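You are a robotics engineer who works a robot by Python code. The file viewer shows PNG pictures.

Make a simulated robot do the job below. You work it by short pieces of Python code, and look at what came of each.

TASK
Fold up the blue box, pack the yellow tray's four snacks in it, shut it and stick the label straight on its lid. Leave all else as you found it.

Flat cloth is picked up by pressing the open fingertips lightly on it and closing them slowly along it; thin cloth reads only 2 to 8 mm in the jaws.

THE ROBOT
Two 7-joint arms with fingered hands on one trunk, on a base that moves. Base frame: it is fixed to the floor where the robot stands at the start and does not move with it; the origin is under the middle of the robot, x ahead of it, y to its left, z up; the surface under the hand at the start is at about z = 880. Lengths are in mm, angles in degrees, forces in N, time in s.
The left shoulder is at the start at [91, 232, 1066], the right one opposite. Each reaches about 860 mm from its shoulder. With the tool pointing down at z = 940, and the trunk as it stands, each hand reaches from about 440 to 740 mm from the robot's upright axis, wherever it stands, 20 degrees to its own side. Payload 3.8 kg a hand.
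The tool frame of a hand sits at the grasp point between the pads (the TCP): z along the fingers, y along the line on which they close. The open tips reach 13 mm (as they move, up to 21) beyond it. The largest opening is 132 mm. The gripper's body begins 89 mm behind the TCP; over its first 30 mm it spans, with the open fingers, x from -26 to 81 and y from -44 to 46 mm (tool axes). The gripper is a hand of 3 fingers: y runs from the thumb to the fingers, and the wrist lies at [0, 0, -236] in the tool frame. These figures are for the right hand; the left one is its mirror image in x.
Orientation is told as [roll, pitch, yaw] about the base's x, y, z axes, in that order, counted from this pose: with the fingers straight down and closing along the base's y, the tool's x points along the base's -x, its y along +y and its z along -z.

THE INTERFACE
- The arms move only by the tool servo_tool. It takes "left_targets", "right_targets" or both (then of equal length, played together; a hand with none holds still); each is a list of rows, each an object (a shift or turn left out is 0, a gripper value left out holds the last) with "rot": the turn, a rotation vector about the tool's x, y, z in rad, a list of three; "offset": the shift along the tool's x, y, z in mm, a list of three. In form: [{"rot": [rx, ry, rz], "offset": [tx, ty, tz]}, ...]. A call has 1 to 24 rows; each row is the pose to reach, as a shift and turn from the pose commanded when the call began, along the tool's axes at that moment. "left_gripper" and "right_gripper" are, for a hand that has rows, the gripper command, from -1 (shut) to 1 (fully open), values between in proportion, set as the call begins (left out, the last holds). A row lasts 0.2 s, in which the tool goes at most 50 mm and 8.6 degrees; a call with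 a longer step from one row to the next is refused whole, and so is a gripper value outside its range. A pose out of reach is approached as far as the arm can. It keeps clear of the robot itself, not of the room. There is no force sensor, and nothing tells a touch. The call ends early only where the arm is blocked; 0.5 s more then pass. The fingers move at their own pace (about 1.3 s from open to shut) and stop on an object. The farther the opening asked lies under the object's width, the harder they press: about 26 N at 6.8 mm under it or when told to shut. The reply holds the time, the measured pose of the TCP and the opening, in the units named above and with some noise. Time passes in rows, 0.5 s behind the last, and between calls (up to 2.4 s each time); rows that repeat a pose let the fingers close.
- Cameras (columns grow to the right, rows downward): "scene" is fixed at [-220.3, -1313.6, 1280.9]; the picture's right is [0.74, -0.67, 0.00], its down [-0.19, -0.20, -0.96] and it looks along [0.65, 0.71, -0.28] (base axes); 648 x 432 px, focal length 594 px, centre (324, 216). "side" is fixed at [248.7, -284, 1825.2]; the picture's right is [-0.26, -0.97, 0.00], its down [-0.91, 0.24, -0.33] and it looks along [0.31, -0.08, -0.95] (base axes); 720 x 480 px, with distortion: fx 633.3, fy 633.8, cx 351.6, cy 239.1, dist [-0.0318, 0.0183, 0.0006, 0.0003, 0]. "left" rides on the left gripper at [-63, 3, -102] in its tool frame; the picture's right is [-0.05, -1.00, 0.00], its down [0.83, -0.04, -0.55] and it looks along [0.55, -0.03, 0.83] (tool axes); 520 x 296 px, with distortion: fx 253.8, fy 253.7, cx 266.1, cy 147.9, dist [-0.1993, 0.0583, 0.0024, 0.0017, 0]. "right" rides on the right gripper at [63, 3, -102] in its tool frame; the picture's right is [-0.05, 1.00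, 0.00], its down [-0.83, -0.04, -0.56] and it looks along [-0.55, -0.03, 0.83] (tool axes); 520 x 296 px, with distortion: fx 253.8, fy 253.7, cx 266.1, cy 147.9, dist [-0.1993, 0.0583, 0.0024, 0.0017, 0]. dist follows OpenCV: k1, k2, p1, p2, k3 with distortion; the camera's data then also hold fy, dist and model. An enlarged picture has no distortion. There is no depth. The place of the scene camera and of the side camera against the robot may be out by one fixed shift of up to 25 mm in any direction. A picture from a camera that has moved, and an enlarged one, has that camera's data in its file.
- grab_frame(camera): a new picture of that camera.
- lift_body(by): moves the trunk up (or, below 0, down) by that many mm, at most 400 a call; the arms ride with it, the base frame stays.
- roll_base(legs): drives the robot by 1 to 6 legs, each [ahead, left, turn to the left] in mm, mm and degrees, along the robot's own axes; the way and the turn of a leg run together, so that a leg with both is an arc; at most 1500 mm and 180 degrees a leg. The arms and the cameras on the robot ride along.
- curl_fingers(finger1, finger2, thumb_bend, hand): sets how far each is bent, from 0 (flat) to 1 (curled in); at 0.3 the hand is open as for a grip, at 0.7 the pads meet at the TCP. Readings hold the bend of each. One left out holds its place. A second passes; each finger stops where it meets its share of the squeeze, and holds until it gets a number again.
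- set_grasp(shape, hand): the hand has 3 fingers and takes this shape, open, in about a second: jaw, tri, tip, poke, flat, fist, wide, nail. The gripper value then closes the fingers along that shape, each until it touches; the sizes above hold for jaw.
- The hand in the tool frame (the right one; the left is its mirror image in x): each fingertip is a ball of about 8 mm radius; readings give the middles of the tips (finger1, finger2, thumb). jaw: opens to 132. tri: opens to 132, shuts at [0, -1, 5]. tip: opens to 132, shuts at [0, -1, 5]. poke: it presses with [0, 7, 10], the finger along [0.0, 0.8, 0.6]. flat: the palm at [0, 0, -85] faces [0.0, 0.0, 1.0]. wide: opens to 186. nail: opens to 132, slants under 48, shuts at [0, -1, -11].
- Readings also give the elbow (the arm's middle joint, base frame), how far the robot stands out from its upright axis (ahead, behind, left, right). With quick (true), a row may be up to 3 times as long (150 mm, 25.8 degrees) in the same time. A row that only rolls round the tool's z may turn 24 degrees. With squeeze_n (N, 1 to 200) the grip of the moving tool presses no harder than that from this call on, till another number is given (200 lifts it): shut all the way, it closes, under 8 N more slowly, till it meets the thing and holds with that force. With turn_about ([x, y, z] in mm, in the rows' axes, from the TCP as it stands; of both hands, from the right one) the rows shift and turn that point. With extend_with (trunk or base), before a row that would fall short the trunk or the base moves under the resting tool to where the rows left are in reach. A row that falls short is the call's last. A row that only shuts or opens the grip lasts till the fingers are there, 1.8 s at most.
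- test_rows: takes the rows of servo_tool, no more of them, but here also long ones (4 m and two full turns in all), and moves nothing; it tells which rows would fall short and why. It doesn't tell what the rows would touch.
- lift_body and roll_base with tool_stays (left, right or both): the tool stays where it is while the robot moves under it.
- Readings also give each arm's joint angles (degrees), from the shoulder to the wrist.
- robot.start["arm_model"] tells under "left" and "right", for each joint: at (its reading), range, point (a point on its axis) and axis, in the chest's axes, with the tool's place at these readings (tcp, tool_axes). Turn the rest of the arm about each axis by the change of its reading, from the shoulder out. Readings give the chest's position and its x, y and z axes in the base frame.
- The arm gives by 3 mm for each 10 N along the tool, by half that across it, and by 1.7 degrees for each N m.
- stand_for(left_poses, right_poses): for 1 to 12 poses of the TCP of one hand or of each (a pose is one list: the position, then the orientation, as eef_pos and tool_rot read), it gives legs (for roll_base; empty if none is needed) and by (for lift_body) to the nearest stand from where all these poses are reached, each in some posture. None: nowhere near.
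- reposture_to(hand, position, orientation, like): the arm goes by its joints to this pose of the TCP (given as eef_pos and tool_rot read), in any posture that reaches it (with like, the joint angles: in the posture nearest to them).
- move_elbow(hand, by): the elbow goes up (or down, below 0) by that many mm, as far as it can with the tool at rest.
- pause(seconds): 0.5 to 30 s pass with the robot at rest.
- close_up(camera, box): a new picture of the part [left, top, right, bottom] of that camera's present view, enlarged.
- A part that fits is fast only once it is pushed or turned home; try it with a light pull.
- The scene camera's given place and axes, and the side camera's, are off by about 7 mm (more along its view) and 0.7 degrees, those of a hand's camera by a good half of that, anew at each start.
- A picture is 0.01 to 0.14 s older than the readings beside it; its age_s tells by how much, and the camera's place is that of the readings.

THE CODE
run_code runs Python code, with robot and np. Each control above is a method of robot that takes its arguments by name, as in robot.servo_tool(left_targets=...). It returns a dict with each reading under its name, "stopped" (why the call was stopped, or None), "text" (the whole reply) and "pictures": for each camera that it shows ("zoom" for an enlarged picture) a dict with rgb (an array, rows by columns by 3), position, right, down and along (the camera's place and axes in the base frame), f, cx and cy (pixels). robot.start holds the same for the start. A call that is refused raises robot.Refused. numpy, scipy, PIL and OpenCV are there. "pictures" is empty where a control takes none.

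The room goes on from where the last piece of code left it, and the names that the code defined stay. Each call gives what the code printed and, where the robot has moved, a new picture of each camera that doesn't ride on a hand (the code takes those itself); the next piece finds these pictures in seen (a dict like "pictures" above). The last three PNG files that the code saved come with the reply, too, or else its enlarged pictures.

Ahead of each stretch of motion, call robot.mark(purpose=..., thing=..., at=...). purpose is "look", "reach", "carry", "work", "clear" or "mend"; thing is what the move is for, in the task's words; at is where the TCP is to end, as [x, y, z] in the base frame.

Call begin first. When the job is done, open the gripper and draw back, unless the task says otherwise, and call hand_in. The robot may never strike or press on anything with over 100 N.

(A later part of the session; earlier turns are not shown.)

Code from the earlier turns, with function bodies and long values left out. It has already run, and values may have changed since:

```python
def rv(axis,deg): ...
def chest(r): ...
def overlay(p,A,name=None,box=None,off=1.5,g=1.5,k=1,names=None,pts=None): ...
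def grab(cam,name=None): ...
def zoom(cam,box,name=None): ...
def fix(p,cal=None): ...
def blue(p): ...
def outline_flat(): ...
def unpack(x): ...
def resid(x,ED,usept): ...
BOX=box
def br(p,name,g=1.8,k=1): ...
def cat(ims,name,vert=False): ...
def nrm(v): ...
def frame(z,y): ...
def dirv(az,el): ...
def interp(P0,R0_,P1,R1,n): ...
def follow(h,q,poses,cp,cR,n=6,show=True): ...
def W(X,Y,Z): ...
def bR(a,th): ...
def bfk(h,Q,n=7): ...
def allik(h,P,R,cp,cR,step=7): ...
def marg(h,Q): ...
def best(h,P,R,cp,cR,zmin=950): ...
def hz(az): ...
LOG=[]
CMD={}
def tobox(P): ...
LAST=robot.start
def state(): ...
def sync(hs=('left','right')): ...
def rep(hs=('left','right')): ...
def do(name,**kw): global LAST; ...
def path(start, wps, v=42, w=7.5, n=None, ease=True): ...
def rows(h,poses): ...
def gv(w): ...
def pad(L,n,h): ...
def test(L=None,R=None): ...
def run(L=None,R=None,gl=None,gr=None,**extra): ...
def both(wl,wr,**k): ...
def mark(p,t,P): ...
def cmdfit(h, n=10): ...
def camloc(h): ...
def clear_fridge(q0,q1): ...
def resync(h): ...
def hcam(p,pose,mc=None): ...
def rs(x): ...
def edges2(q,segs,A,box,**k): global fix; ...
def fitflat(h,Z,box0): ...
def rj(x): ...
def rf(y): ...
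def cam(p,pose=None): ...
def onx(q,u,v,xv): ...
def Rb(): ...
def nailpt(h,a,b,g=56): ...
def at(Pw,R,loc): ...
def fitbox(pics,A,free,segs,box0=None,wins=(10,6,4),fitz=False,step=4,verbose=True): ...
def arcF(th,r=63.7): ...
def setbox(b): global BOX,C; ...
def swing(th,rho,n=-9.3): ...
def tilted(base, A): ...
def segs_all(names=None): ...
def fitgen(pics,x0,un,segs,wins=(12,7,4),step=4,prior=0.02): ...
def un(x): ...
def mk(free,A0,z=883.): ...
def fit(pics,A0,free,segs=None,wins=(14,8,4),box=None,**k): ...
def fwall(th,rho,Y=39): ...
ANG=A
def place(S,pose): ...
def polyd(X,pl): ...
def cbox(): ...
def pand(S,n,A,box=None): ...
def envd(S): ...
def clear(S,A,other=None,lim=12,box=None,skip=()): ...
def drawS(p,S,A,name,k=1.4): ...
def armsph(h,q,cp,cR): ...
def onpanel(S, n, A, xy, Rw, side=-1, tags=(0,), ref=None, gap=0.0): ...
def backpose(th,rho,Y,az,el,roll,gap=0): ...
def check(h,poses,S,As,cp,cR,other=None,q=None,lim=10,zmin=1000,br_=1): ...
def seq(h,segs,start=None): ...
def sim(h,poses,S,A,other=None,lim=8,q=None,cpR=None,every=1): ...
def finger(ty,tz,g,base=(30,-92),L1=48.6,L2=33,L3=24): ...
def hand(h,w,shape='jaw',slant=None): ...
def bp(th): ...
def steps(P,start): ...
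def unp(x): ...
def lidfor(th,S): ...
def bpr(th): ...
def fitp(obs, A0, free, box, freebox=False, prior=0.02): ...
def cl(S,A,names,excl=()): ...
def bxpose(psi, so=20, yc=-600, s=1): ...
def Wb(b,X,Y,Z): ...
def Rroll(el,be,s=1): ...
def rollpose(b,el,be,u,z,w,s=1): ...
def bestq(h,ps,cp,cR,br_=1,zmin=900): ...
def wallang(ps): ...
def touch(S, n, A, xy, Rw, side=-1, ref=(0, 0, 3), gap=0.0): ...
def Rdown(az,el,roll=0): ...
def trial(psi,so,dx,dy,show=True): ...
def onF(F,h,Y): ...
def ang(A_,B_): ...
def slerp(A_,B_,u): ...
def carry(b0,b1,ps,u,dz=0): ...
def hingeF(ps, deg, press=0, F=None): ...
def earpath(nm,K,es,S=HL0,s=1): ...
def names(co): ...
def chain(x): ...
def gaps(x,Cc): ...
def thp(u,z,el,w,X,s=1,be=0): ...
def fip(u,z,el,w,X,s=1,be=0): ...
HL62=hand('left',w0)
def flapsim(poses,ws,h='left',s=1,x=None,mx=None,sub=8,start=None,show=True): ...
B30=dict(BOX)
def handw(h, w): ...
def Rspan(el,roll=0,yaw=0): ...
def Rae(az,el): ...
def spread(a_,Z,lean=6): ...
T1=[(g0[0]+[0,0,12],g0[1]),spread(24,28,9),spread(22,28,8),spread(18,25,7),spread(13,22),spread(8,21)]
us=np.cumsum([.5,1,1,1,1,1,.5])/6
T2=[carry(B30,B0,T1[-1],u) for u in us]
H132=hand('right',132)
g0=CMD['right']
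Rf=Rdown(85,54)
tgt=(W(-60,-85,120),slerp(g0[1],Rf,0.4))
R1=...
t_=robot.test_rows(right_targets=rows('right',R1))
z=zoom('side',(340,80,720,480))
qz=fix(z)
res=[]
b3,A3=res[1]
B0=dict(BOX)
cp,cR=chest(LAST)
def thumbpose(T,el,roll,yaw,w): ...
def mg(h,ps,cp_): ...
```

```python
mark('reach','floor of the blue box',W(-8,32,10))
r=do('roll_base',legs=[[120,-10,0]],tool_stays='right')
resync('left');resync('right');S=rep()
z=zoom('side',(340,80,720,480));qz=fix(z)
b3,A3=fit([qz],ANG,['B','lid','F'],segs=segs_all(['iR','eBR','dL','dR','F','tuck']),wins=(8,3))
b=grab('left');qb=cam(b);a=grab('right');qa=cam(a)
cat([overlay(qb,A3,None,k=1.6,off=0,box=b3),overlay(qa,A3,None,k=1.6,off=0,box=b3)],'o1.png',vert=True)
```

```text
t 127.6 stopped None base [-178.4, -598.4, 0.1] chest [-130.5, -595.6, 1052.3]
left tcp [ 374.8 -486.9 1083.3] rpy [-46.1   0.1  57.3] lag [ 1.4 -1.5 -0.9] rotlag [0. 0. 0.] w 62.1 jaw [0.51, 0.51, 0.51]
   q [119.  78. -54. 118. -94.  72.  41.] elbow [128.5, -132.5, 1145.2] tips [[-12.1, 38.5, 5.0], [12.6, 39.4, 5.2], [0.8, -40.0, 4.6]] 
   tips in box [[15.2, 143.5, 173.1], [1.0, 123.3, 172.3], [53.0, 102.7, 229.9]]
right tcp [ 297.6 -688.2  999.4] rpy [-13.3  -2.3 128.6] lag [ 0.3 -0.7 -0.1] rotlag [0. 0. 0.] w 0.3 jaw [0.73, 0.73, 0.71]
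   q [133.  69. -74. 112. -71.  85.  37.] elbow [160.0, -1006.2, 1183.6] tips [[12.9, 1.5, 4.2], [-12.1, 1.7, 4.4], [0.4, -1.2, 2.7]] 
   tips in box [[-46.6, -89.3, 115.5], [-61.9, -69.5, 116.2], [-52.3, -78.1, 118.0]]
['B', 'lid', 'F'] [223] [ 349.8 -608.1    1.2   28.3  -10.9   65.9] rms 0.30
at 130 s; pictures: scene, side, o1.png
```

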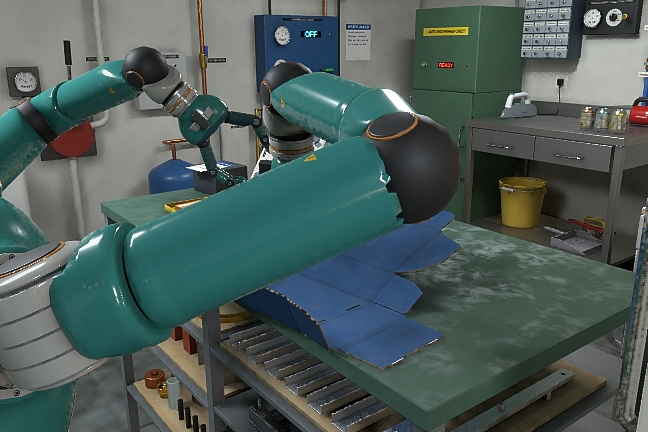

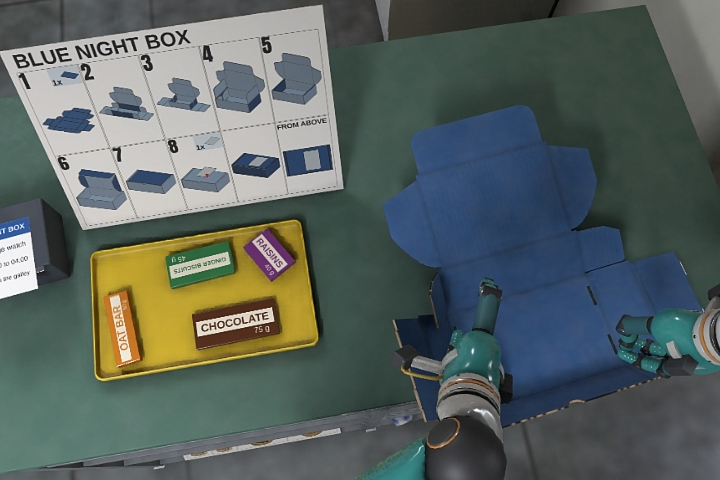

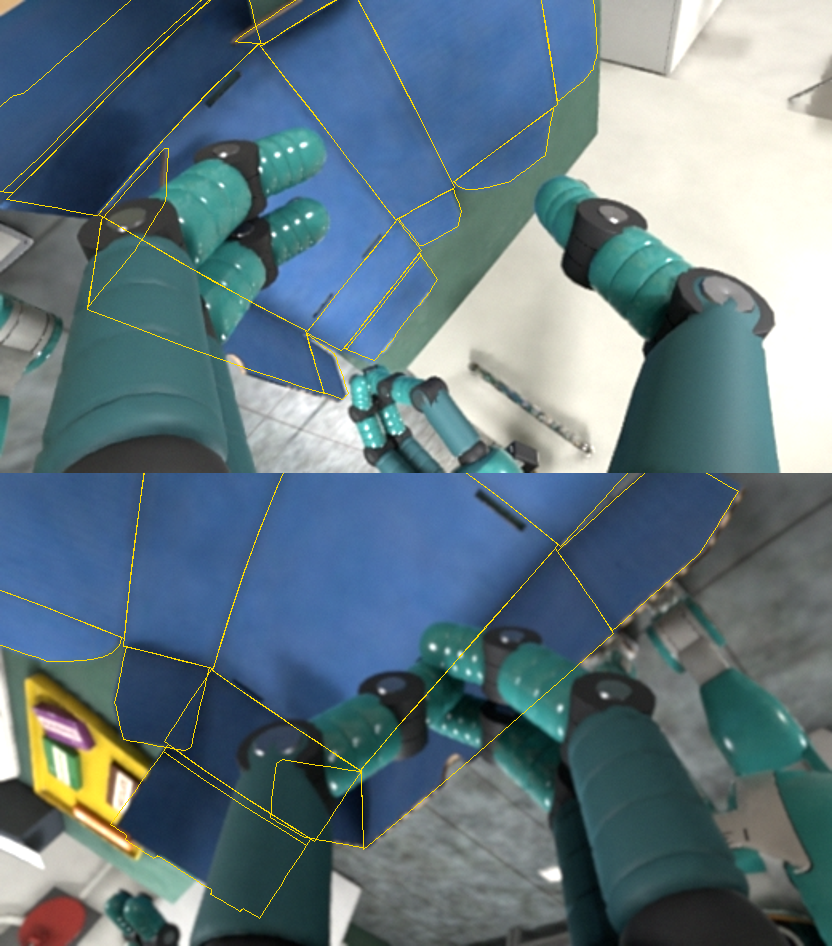

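```python
setbox(b3)
def wallfr(nm,th):
    t=np.radians(th);sx=-1 if nm=='F' else 1
    return np.array([74*sx,0,1.5]),np.array([sx*np.cos(t),0,np.sin(t)]),np.array([-sx*np.sin(t),0,np.cos(t)])
wf=20;HF=hand('right',wf);TH=HF[HF[:,4]==2][0,:3]
def forkF(nu,Y,h,el,F=68,yaw=0):
    o,u,n_=wallfr('F',F);e=np.radians(el);R=rv(u,yaw)@frame(np.array([0,np.cos(e),0])-np.sin(e)*u,-n_)
    return at(W(*(o+h*u+nu*n_+[0,Y,0])),Rb()@R,TH)
FK=[forkF(-34,-176,48,42),forkF(-16,-170,46,42),forkF(4,-160,44,41),forkF(20,-145,42,40),forkF(26,-126,41,39),forkF(26,-104,40,38),forkF(26,-84,40,38),forkF(26,-66,40,38),forkF(26,-60,40,38)]
FR=[forkF(26,-72,40,38),forkF(27,-105,42,38),forkF(30,-140,46,37),forkF(42,-175,52,35)]
g0=CMD['right'];l0=CMD['left']
RA=path(g0,[(W(-105,-160,100),slerp(g0[1],FK[0][1],0.7)),FK[0]],w=8.3,v=34)
LPIN=(W(-8,32,13),Rb()@Rroll(90,12))
LA=path(l0,[(W(-5,45,110),slerp(l0[1],LPIN[1],.85)),(W(-8,32,30),LPIN[1])],n=max(len(RA)-2,8))+[(W(-8,32,19),LPIN[1]),LPIN]
RA=path(g0,[(W(-105,-160,100),slerp(g0[1],FK[0][1],0.7)),FK[0]],n=len(LA))
print(len(RA),steps(LA,l0),steps(RA+FK[1:]+FR,g0))
def earang(S_,nm,A,lo=-7):
    for e_ in np.arange(175,lo,-1.):
        if pand(S_,nm,{**A,nm:e_}).min()<0: return e_+1
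    return lo
cp,cR=chest(LAST)
A68={**ANG,'F':68}
As=[{**A68,'eFR':earang(place(HF[np.isin(HF[:,4],(2,4))],p),'eFR',A68)} for p in FK+FR];print([a_['eFR'] for a_ in As])
sim('left',LA,HL62,ANG,other=[place(HF,p) for p in RA],lim=8,every=4)
sim('right',RA+FK[1:]+FR,HF,[ANG]*len(RA)+As[1:],other=place(HL62,LPIN),lim=5,every=3)
t_=robot.test_rows(left_targets=rows('left',pad(LA,len(RA+FK[1:]),'left')),right_targets=rows('right',RA+FK[1:]));print(t_['text'].split('\n')[0])
```

```text
10 [(20, np.float64(9.1)), (20, np.float64(9.1)), (20, np.float64(9.1)), (20, np.float64(9.1)), (20, np.float64(9.1)), (20, np.float64(9.1)), (37, np.float64(7.5)), (51, np.float64(6.4)), (11, np.float64(0.0)), (6, np.float64(0.0))] [(8, np.float64(2.7)), (16, np.float64(5.5)), (16, np.float64(5.5)), (16, np.float64(5.5)), (16, np.float64(5.5)), (16, np.float64(5.5)), (17, np.float64(5.5)), (31, np.float64(5.5)), (31, np.float64(5.5)), (15, np.float64(2.7)), (19, np.float64(0.0)), (22, np.float64(1.0)), (22, np.float64(1.0)), (20, np.float64(1.0)), (22, np.float64(1.0)), (20, np.float64(0.0)), (18, np.float64(0.0)), (6, np.float64(0.0)), (12, np.float64(0.0)), (33, np.float64(0.0)), (35, np.float64(1.0)), (38, np.float64(2.0))]
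[-7, np.float64(6.0), np.float64(27.0), np.float64(48.0), np.float64(85.0), np.float64(131.0), np.float64(154.0), np.float64(162.0), np.float64(164.0), np.float64(160.0), np.float64(128.0), np.float64(64.0), np.float64(42.0)]
l 0 [ 21. 110. 190.] [121  75 -56 116 -91  75  33]  
l 4 [  2.  62. 131.] [130  60 -70 106 -84  85   6]  
l 8 [-8. 32. 19.] [129  47 -84 102 -87  83  -6]  floor:f2 -1.5, floor:fing 5.7, table:f2 1.5
l 9 [-8. 32. 13.] [129  47 -84 102 -88  83  -6]  floor:f2 -5.2, floor:fing -0.3, table:f2 -2.2, table:fing 2.7
r 0 [-58. -85. 119.] [131  72 -72 114 -71  83  38]  
r 3 [ -82. -124.  109.] [118  88 -63 124 -65  71  37]  
r 6 [-108. -161.   95.] [102 107 -59 130 -52  53  26]  
r 8 [-135. -176.   42.] [ 90 117 -67 137 -38  34   5]  eFR:th 3.3, eFR:thumb 0.5
r 9 [-142. -179.   29.] [ 87 119 -70 138 -32  30  -3]  eFR:thumb 4.8
r 10 [-125. -173.   34.] [ 86 115 -66 136 -35  31   2]  eFR:thumb 0.3
r 11 [-105. -163.   39.] [ 85 111 -63 132 -38  32   6]  eFR:thumb 0.8
r 12 [ -90. -148.   43.] [ 85 106 -60 130 -42  33  11]  eFR:th 0.3, eFR:thumb 0.4
r 13 [ -84. -129.   45.] [ 86 103 -59 130 -47  32  16]  F:f2 2.7, eFR:th 0.1, eFR:thumb 3.6
r 14 [ -83. -107.   44.] [ 87  99 -59 131 -52  31  23]  F:f2 1.5, F:fing 4.2, eFR:th 0.2, eFR:thumb 4.7
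r 15 [-83. -87.  44.] [ 89  96 -60 132 -60  30  32]  F:f2 1.5, F:fing 4.2, eFR:th 0.6, eFR:thumb 4.6
r 16 [-83. -69.  44.] [ 91  92 -61 133 -67  30  40]  F:f2 1.5, F:fing 4.2, eFR:th 0.1, eFR:thumb 3.8
r 17 [-83. -63.  44.] [ 91  91 -60 133 -70  30  43]  F:f1 1.5, F:fing 4.2, eFR:th 0.3, eFR:thumb 3.9
r 18 [-83. -75.  44.] [ 88  93 -59 132 -66  30  38]  F:f2 1.5, F:fing 4.2, eFR:th 0.3, eFR:thumb 4.1
r 19 [ -83. -108.   46.] [ 83  99 -54 131 -53  32  24]  F:f2 0.5, F:fing 3.2, eFR:th 0.2, eFR:fing 4.4
r 20 [ -82. -143.   51.] [ 77 104 -51 127 -38  34   8]  eFR:th 0.3, eFR:thumb 2.6
r 21 [ -73. -178.   61.] [ 73 107 -49 121 -25  40  -7]  eFR:th 0.5, eFR:thumb 4.4
every row is in reach
at 132 s; pictures: scene, side
```

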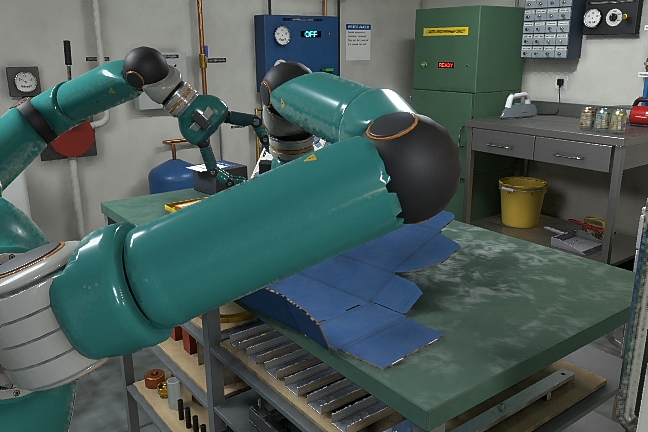

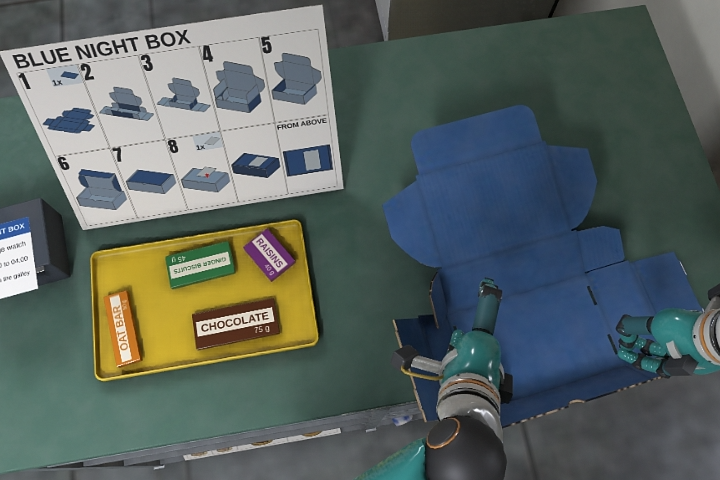

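```python
FK[0]=forkF(-38,-174,50,40)
LA=path(l0,[(W(-5,45,110),slerp(l0[1],LPIN[1],.85)),(W(-8,32,32),LPIN[1])],n=10,ease=False)+[(W(-8,32,19),LPIN[1]),LPIN]
RA=path(g0,[(W(-128,-172,98),slerp(g0[1],FK[0][1],0.75)),FK[0]],n=len(LA))
print(max(steps(LA,l0)),max(s_[1] for s_ in steps(LA,l0)))
sim('right',RA,HF,ANG,other=[place(HL62,p) for p in LA],lim=6,every=11)
t_=robot.test_rows(left_targets=rows('left',pad(LA,len(RA+FK[1:]+FR),'left')),right_targets=rows('right',RA+FK[1:]+FR));print(t_['text'].split('\n')[0]);assert 'every row is in reach' in t_['text']
mark('reach','front right ear of the blue box',FK[0][0])
r=run(L=LA,R=RA,gr=wf);assert not r['stopped']
S=rep()
a=grab('right');qa=cam(a,S['right']);overlay(qa,ANG,'o1.png',k=2,off=0)
```

```text
(40, np.float64(5.3)) 7.2
r 0 [-59. -84. 119.] [131  71 -72 114 -71  84  38]  
r 11 [-146. -177.   29.] [ 87 119 -71 138 -28  30  -9]  
every row is in reach
NOTE ["left joints allow a turn about the tool's z of: [160.0, -180.0]", "right joints allow a turn about the tool's z of: [250.0, -170.0]"]
t 136.6 stopped None base [-178.2, -598.4, 0.1] chest [-129.8, -596.4, 1049.8]
left tcp [ 342.5 -577.6  899.4] rpy [  0.7 -12.2   0.8] lag [ 1.4 -1.3  7.4] rotlag [ 0.7 -0.2 -0.3] w 62.4 jaw [0.51, 0.51, 0.51]
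   q [123.  45. -74. 101. -92.  92.  -7.] elbow [226.2, -291.4, 1114.3] tips [[-12.1, 38.5, 5.0], [12.6, 38.4, 4.8], [0.8, -40.0, 4.6]] 
   tips in box [[6.5, 69.1, 18.5], [-17.7, 69.2, 13.5], [-6.6, -9.3, 15.3]]
right tcp [ 206.6 -788.   907.3] rpy [-32.1 -45.1 115.2] lag [-0.7  0.5 -0.8] rotlag [-0.2 -0.  -0.1] w 20.7 jaw [0.64, 0.64, 0.64]
   q [103. 119. -86. 138. -33.  32.  -5.] elbow [-71.8, -1137.9, 1148.7] tips [[12.4, 18.4, 5.7], [-11.9, 18.0, 4.4], [0.0, -19.4, 3.7]] 
   tips in box [[-159.2, -180.4, 9.2], [-166.1, -165.7, 27.3], [-128.2, -173.9, 33.4]]
at 137 s; pictures: scene, side, o1.png
```

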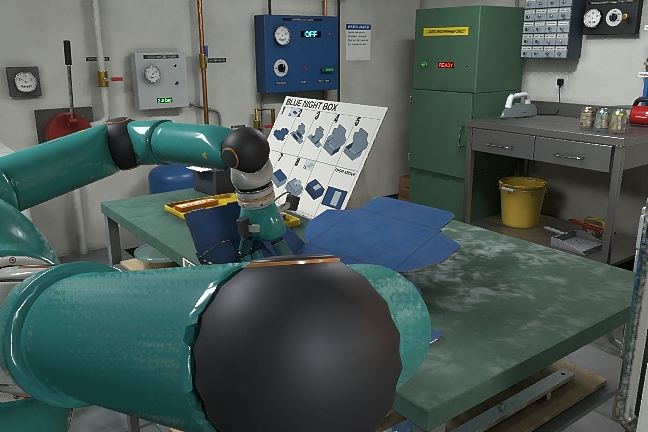

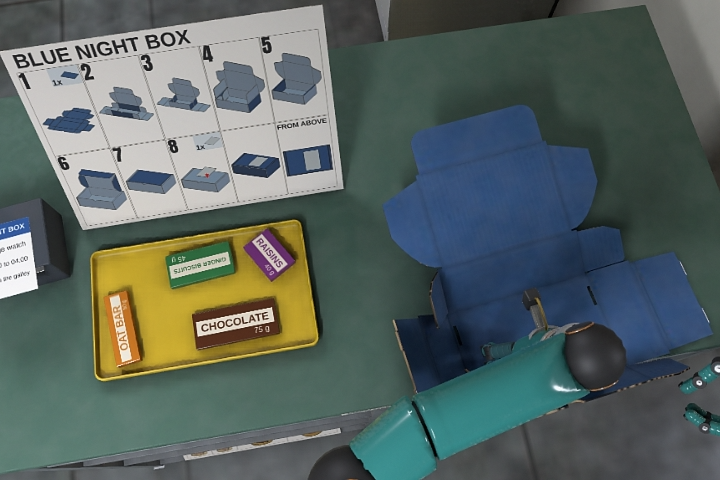

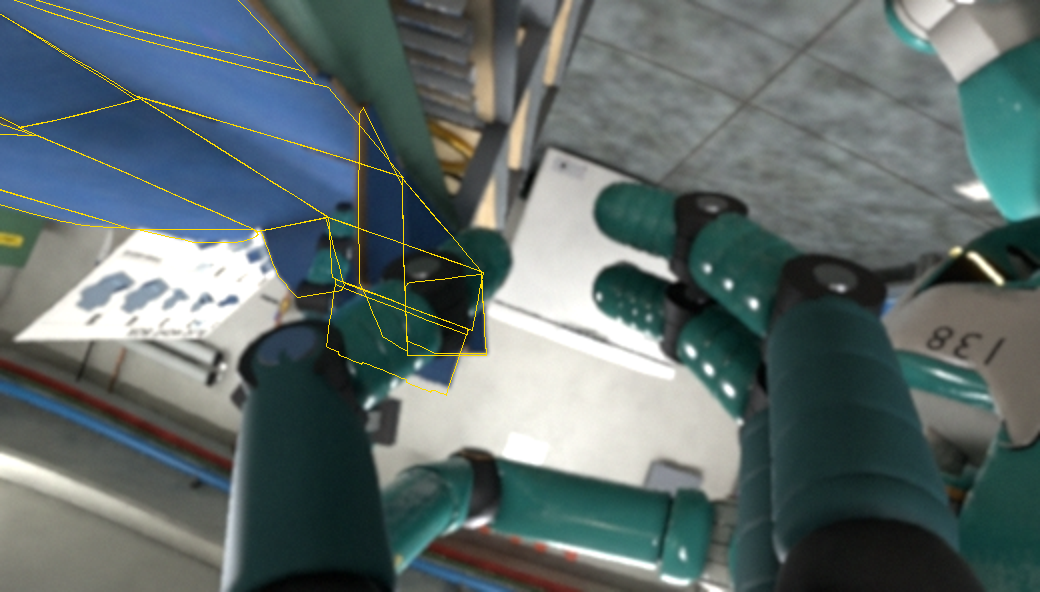

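```python
mark('work','front right ear of the blue box',FK[-1][0])
r=run(R=FK[1:]+FR);assert not r['stopped']
S=rep(('right',))
z=zoom('side',(340,80,720,480));qz=fix(z)
b3,A3=fit([qz],{**ANG,'eFR':85},['B','lid'],segs=segs_all(['iR','eBR','dL','dR','tuck']),wins=(8,3))
overlay(qz,A3,'o2.png',k=1.5,off=0,box=b3)
a=grab('right');qa=cam(a,S['right']);overlay(qa,A3,'o1.png',k=2,off=0,box=b3)
```

```text
NOTE ["right joints allow a turn about the tool's z of: [180.0, -160.0]"]
t 139.5 stopped None base [-178.2, -598.4, 0.1] chest [-131.1, -594.8, 1054.1]
right tcp [ 280.7 -789.6  940.2] rpy [-35.  -49.5 119.2] lag [-0.1 -1.5  0.6] rotlag [ 0.   0.1 -0.1] w 20.6 jaw [0.64, 0.64, 0.64]
   q [ 98. 108. -77. 122. -24.  40.  -9.] elbow [-13.5, -1137.1, 1134.7] tips [[12.4, 18.4, 5.7], [-11.9, 18.0, 4.4], [0.0, -19.4, 3.7]] 
   tips in box [[-85.1, -182.4, 41.9], [-92.4, -169.5, 61.2], [-54.2, -176.9, 66.5]]
['B', 'lid'] [18] [ 359.7 -607.7   -1.5   11.2   13.1] rms 0.91
at 139 s; pictures: scene, side, o2.png, o1.png
```

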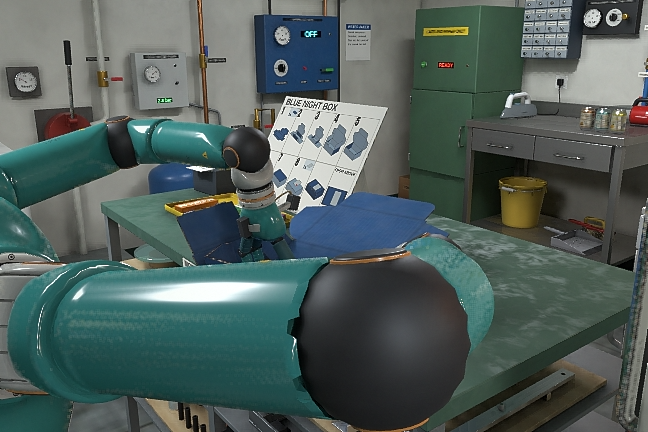

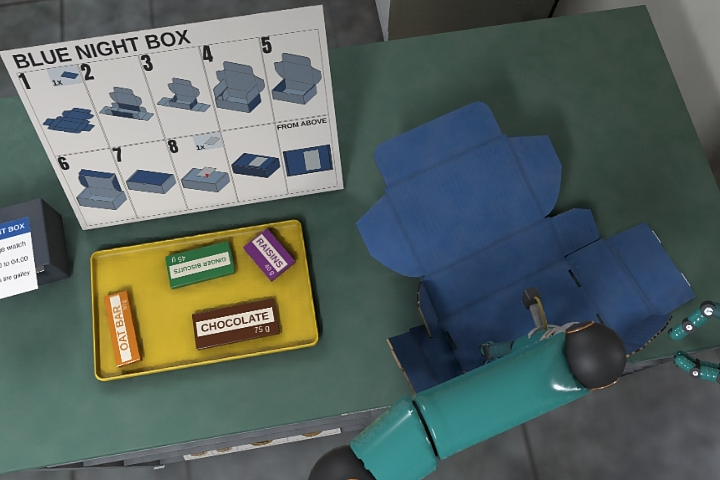

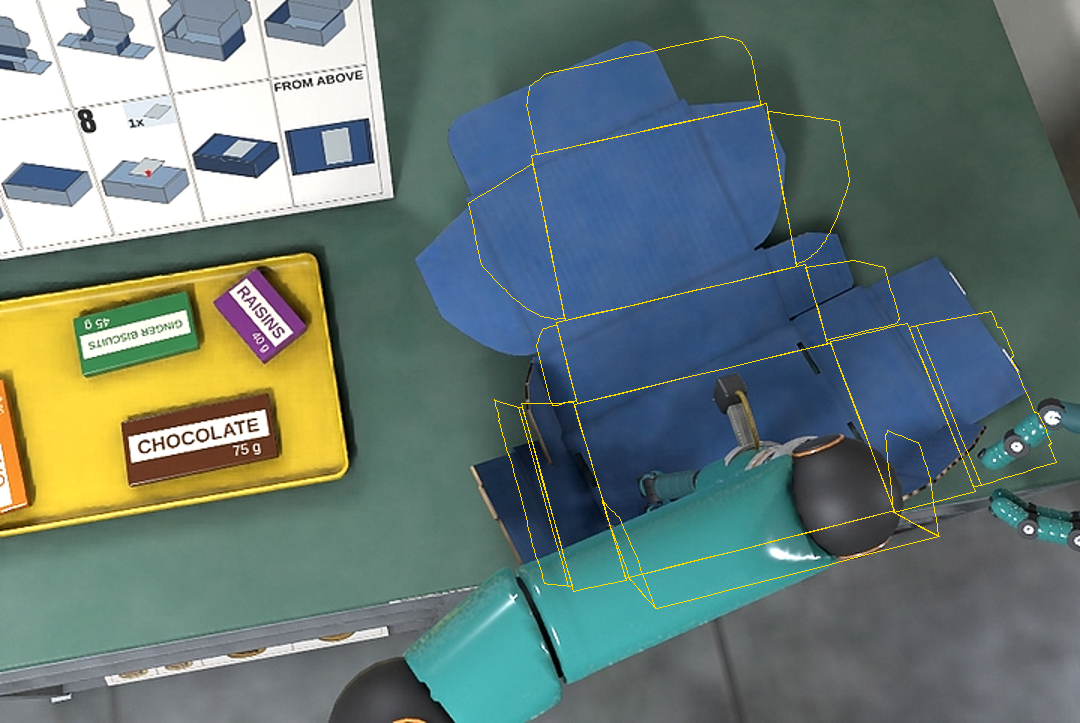

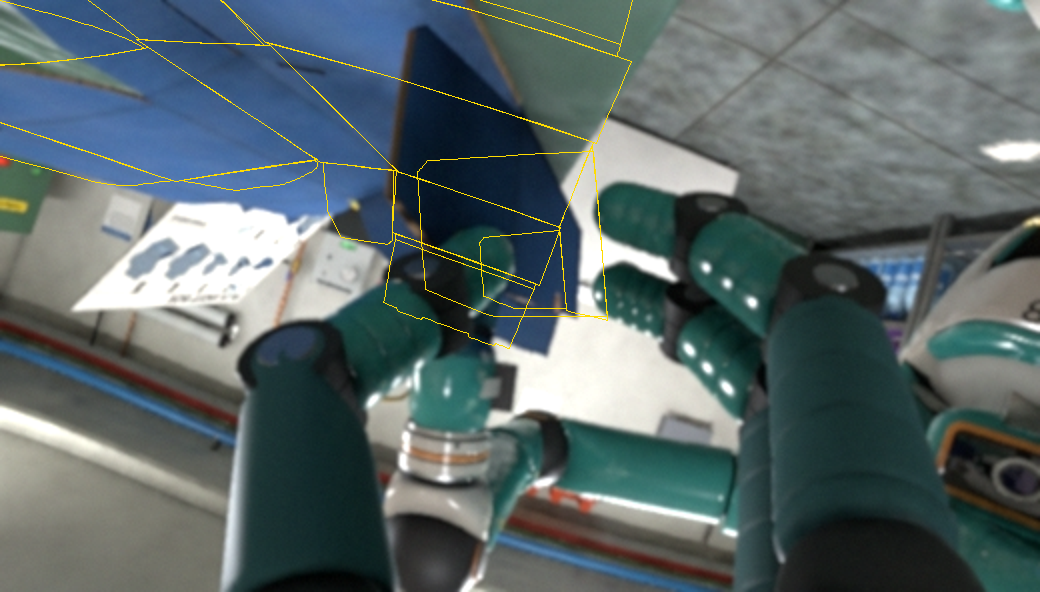

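```python
b3,A3=fit([qz],{**ANG,'eFR':15},['B','lid'],segs=segs_all(['iR','eBR','dL','dR','tuck']),wins=(20,10,5,3),box={'c':B0['c']+[5,8,0],'yaw':12})
obs=[(qz,1.5,'eFR',(-127,-182.5),(981,427)),(qz,1.5,'eFR',(-139.5,-157),(955,461)),(qa,2,'eFR',(-79,-181),(416,30)),(qa,2,'eFR',(-127,-182.5),(391,185)),(qa,2,'F',(-144.5,-113),(548,354))]
b3,A3=fitp(obs[:4],A3,['F','eFR'],b3)
overlay(qz,A3,'o2.png',k=1.5,off=0,box=b3);overlay(qa,A3,'o1.png',k=2,off=0,box=b3)
setbox(b3);S=rep()
```

```text
['B', 'lid'] [194] [ 364.2 -600.9   11.    28.1  -10.4] rms 0.26
res [[2.5, -1.0], [10.7, -10.3], [1.1, 1.2], [0.0, 6.4]]
{'B': 28.1, 'F': 74.5, 'lid': -10.4, 'eFL': 82.0, 'eFR': 11.1, 'eBL': 62.0, 'eBR': -1.9, 'tuck': -2.0, 'oL': 44.0, 'sL': 12.0, 'iL': 12.0} [ 364.2 -600.9  883. ] 11.0
t 139.5 stopped None base [-178.2, -598.4, 0.1] chest [-131.1, -594.8, 1054.1]
left tcp [ 345.2 -575.5  899.6] rpy [  1.2 -12.4   0.4] lag [4.1 0.8 7.6] rotlag [ 1.2 -0.4 -0.6] w 62.5 jaw [0.51, 0.51, 0.51]
   q [123.  45. -74. 100. -93.  91.  -7.] elbow [227.7, -291.7, 1115.2] tips [[-12.1, 38.5, 5.0], [10.7, 39.4, 5.5], [0.8, -40.0, 4.6]] 
   tips in box [[5.8, 64.1, 19.1], [-15.9, 69.1, 13.7], [-20.8, -10.7, 15.1]]
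right tcp [ 280.7 -789.6  940.2] rpy [-35.  -49.5 119.2] lag [-0.1 -1.5  0.6] rotlag [ 0.   0.1 -0.1] w 20.6 jaw [0.64, 0.64, 0.64]
   q [ 98. 108. -77. 122. -24.  40.  -9.] elbow [-13.5, -1137.1, 1134.7] tips [[12.4, 18.4, 5.7], [-11.9, 18.0, 4.4], [0.0, -19.4, 3.7]] 
   tips in box [[-130.4, -169.6, 41.9], [-135.4, -155.7, 61.2], [-99.0, -169.5, 66.5]]
at 139 s; pictures: o2.png, o1.png
```

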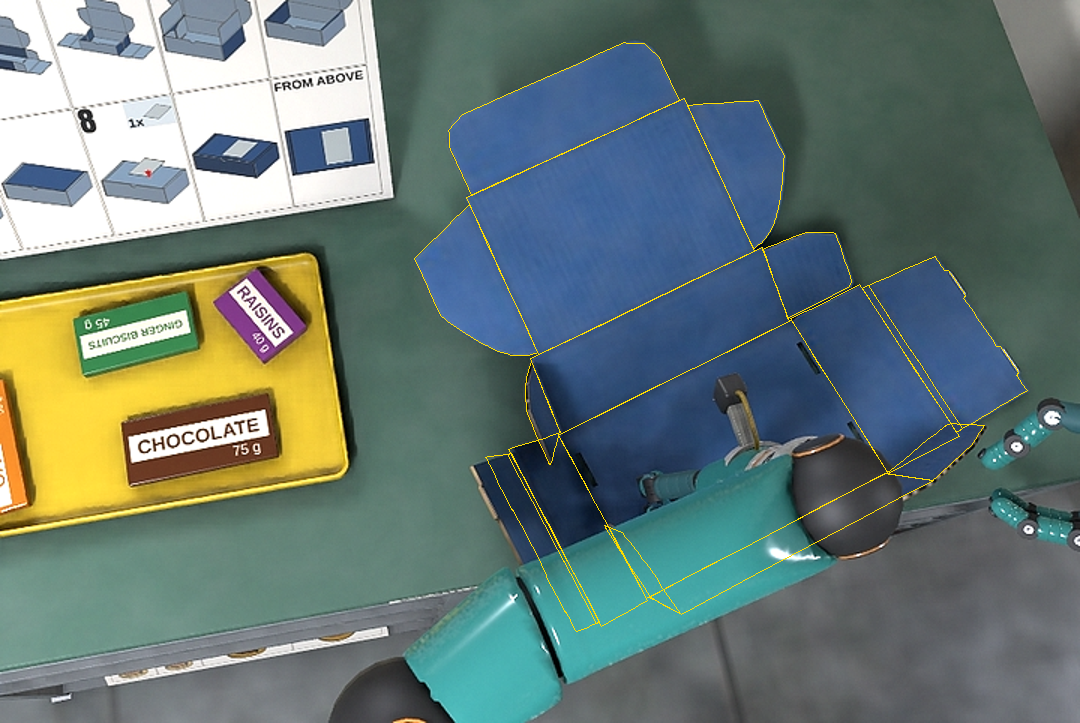

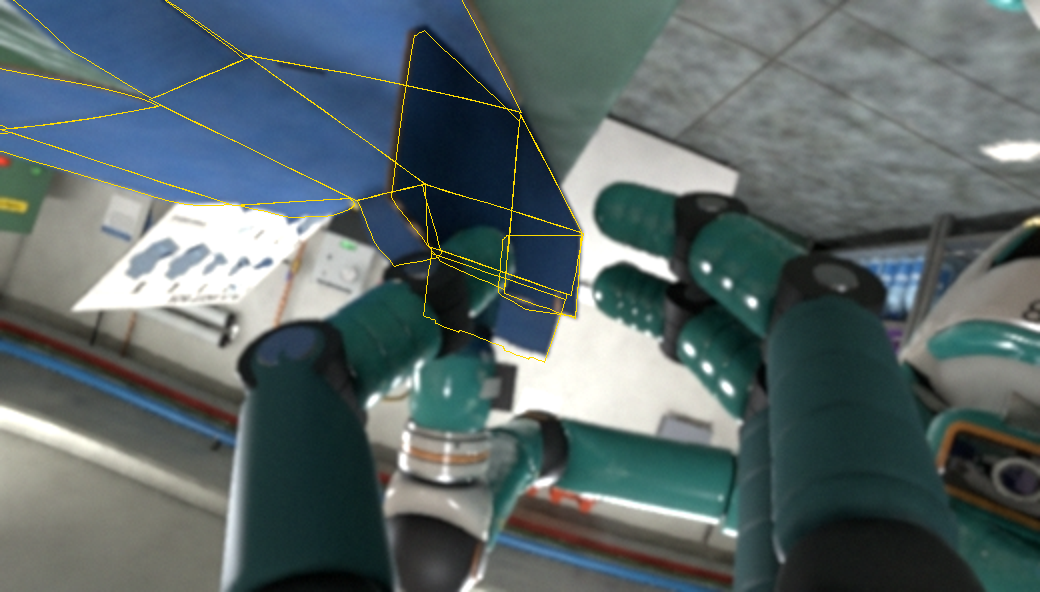

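```python
ANG.update(B=28.1,F=74,eFR=11,lid=-10.5)
def fk_(nu,Y,h,el,yaw): return forkF(nu,Y,h,el,72,yaw)
print([round(ang(fk_(-8,-171,46,38,y)[1],CMD['right'][1]),1) for y in(-10,0,10)])
FK=[fk_(-9,-172,56,37,-8),fk_(-7,-171,46,38,-7),fk_(4,-170,44,38,-6),fk_(19,-166,43,38,-5),fk_(33,-155,42,38,-4),fk_(38,-141,41,38,-2),fk_(34,-132,41,38,0),fk_(27,-127,41,38,0)]
A72={**ANG,'F':72}
As=[{**A72,'eFR':max(11,earang(place(HF[np.isin(HF[:,4],(2,4))],p),'eFR',A72))} for p in FK];print([a_['eFR'] for a_ in As],steps(FK,CMD['right']))
cp,cR=chest(LAST)
sim('right',FK,HF,As,other=place(HL62,CMD['left']),lim=5)
t_=robot.test_rows(right_targets=rows('right',FK));print(t_['text'].split('\n')[0])
```

```text
[np.float64(4.3), np.float64(10.0), np.float64(19.5)]
[11, 11, np.float64(20.0), np.float64(32.0), np.float64(50.0), np.float64(67.0), np.float64(77.0), np.float64(84.0)] [(13, np.float64(4.5)), (10, np.float64(1.4)), (11, np.float64(1.0)), (15, np.float64(1.0)), (18, np.float64(1.0)), (14, np.float64(2.0)), (9, np.float64(2.0)), (9, np.float64(0.0))]
r 0 [-119. -173.   48.] [ 95 106 -75 118 -23  44  -9]  
r 1 [-114. -172.   40.] [ 93 104 -73 117 -25  44  -8]  eFR:thumb 0.8
r 2 [-103. -171.   41.] [ 93 102 -71 115 -27  46  -7]  eFR:thumb 0.6
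r 3 [ -88. -168.   45.] [ 93  98 -69 112 -29  48  -4]  eFR:th 1.9, eFR:thumb 0.6
r 4 [ -74. -157.   48.] [ 94  95 -68 109 -32  49  -1]  eFR:th 0.6, eFR:thumb 1.5
r 5 [ -69. -144.   49.] [ 94  92 -67 108 -34  50   1]  eFR:th 0.2, eFR:thumb 2.8
r 6 [ -73. -135.   48.] [ 94  91 -66 109 -36  51   2]  F:f2 3.0, eFR:th 0.1, eFR:thumb 3.3
r 7 [ -80. -130.   45.] [ 93  92 -65 111 -36  50   2]  F:f2 2.4, eFR:th 0.4, eFR:thumb 4.0
every row is in reach
at 139 s; pictures: scene, side
```

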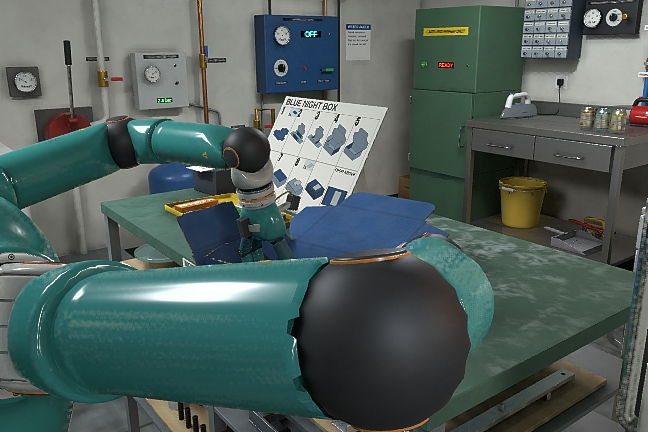

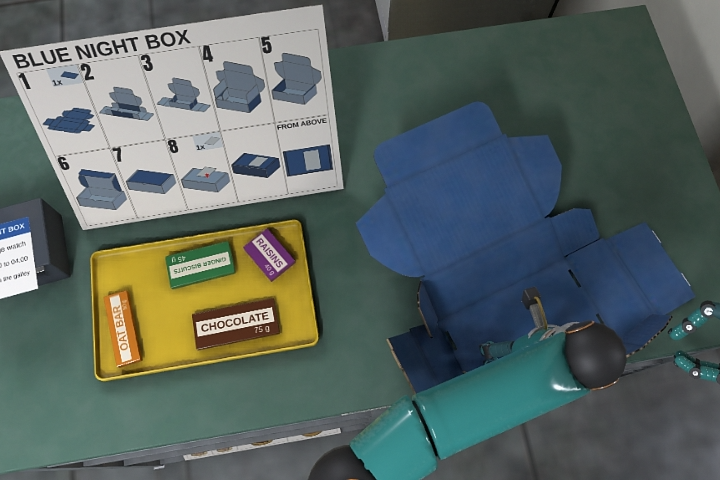

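```python
mark('work','front right ear of the blue box',FK[-1][0])
r=run(R=FK[:5]);assert not r['stopped']
S=rep(('right',))
z=zoom('side',(480,220,720,420));qz=fix(z);A={**ANG,'F':74,'eFR':50}
overlay(qz,A,'o2.png',k=1.3,off=0)
a=grab('right');qa=cam(a,S['right']);overlay(qa,A,'o1.png',k=2,off=0,names=['floor','F','eFR','oR'])
```

```text
NOTE ["right joints allow a turn about the tool's z of: [200.0, -200.0]"]
t 140.9 stopped None base [-178.3, -598.4, 0.0] chest [-130.2, -593.9, 1053.3]
right tcp [ 322.4 -768.6  926.6] rpy [-28.2 -49.9 118.9] lag [ 1.3  0.6 -0.6] rotlag [ 0.1  0.2 -0.2] w 19.2 jaw [0.64, 0.64, 0.64]
   q [106.  96. -82. 109. -28.  48.  -5.] elbow [53.8, -1118.6, 1116.9] tips [[12.4, 18.4, 5.7], [-11.9, 18.0, 4.4], [-0.1, -17.6, 3.4]] 
   tips in box [[-86.7, -158.4, 29.3], [-91.5, -144.6, 48.7], [-55.6, -155.2, 51.1]]
at 141 s; pictures: scene, side, o2.png, o1.png
```

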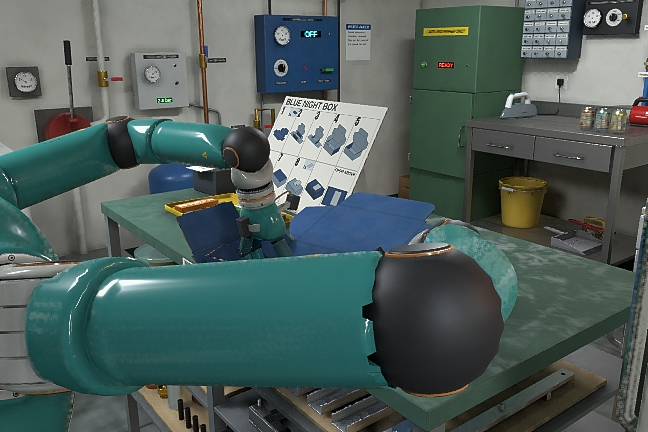

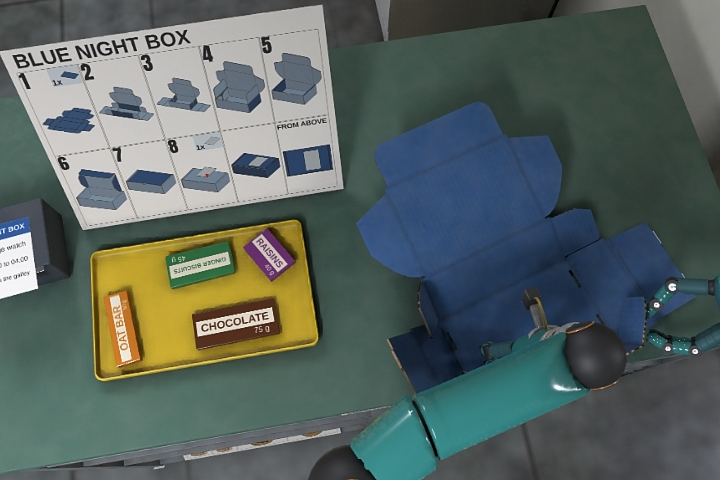

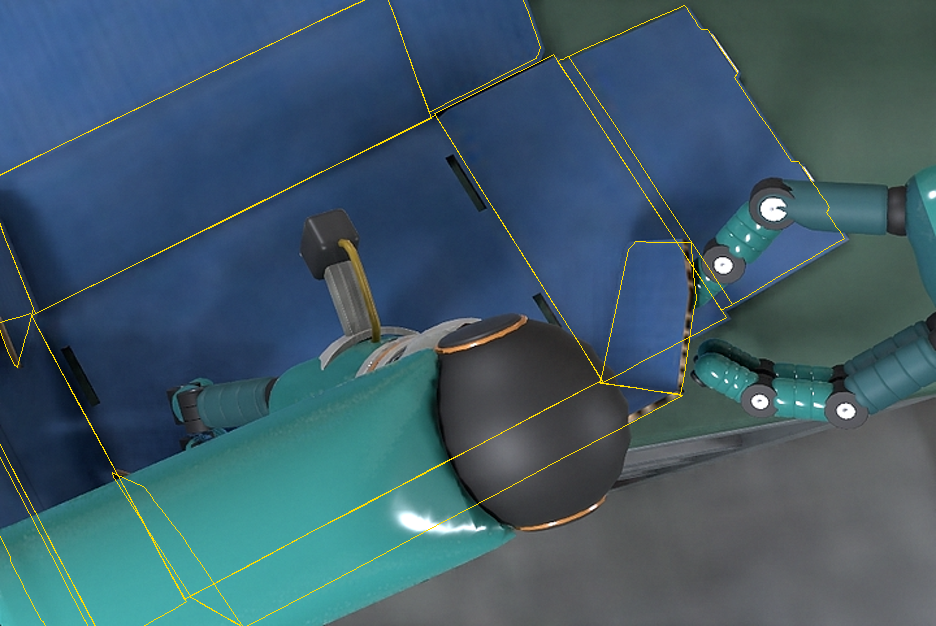

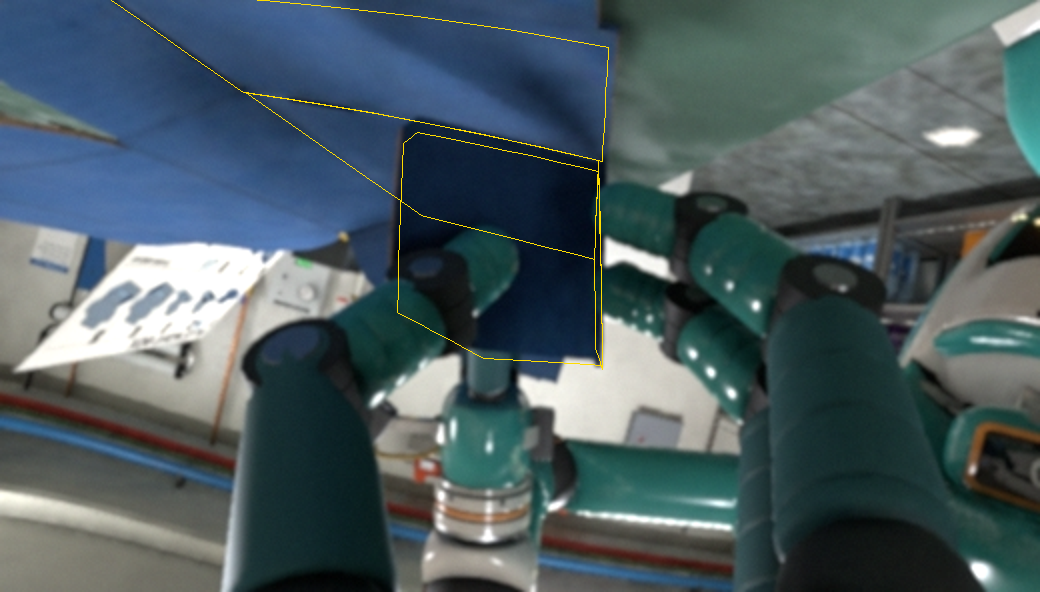

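```python
P_=FK[5:7]+[fk_(26,-127,41,38,0),fk_(25,-112,41,38,0),fk_(25,-94,40,38,0),fk_(26,-76,40,38,0),fk_(27,-64,40,38,0)]
t_=robot.test_rows(right_targets=rows('right',P_));print(t_['text'].split('\n')[0]);assert 'every row is in reach' in t_['text']
r=run(R=P_);assert not r['stopped']
S=rep()
z=zoom('side',(480,220,720,420));qz=fix(z);A={**ANG,'F':70,'eFR':160}
overlay(qz,A,'o2.png',k=1.3,off=0)
a=grab('right');qa=cam(a,S['right']);b=grab('left');qb=cam(b,S['left'])
cat([overlay(qa,A,None,k=1.6,off=0,names=['floor','F','eFR','oR']),overlay(qb,A,None,k=1.6,off=0,names=['floor','F','eFR','oR','eFL'])],'o1.png',vert=True)
```

```text
every row is in reach
NOTE ["right joints allow a turn about the tool's z of: [210.0, -200.0]"]
t 142.7 stopped None base [-178.2, -598.4, 0.1] chest [-130.1, -593.9, 1053.3]
left tcp [ 344.3 -576.6  899.1] rpy [  1.2 -12.3   0.5] lag [ 3.2 -0.3  7.1] rotlag [ 1.2 -0.3 -0.5] w 62.3 jaw [0.51, 0.51, 0.51]
   q [123.  45. -74. 100. -92.  92.  -7.] elbow [227.7, -291.7, 1115.2] tips [[-12.1, 38.5, 5.0], [11.6, 38.4, 5.0], [0.8, -40.0, 4.6]] 
   tips in box [[4.6, 63.3, 18.6], [-18.2, 67.4, 13.5], [-21.8, -11.7, 14.6]]
right tcp [ 297.1 -681.1  925.1] rpy [-27.7 -48.6 122.1] lag [-2.1  1.   1.6] rotlag [ 0.   0.1 -0.4] w 20.9 jaw [0.64, 0.64, 0.63]
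   q [111.  87. -83. 117. -39.  39.  10.] elbow [94.4, -1093.4, 1115.3] tips [[12.4, 18.4, 5.7], [-12.3, 18.9, 4.7], [0.2, -19.5, 4.1]] 
   tips in box [[-94.7, -69.0, 27.8], [-101.2, -54.5, 46.8], [-61.8, -63.0, 49.5]]
at 143 s; pictures: scene, side, o2.png, o1.png
```

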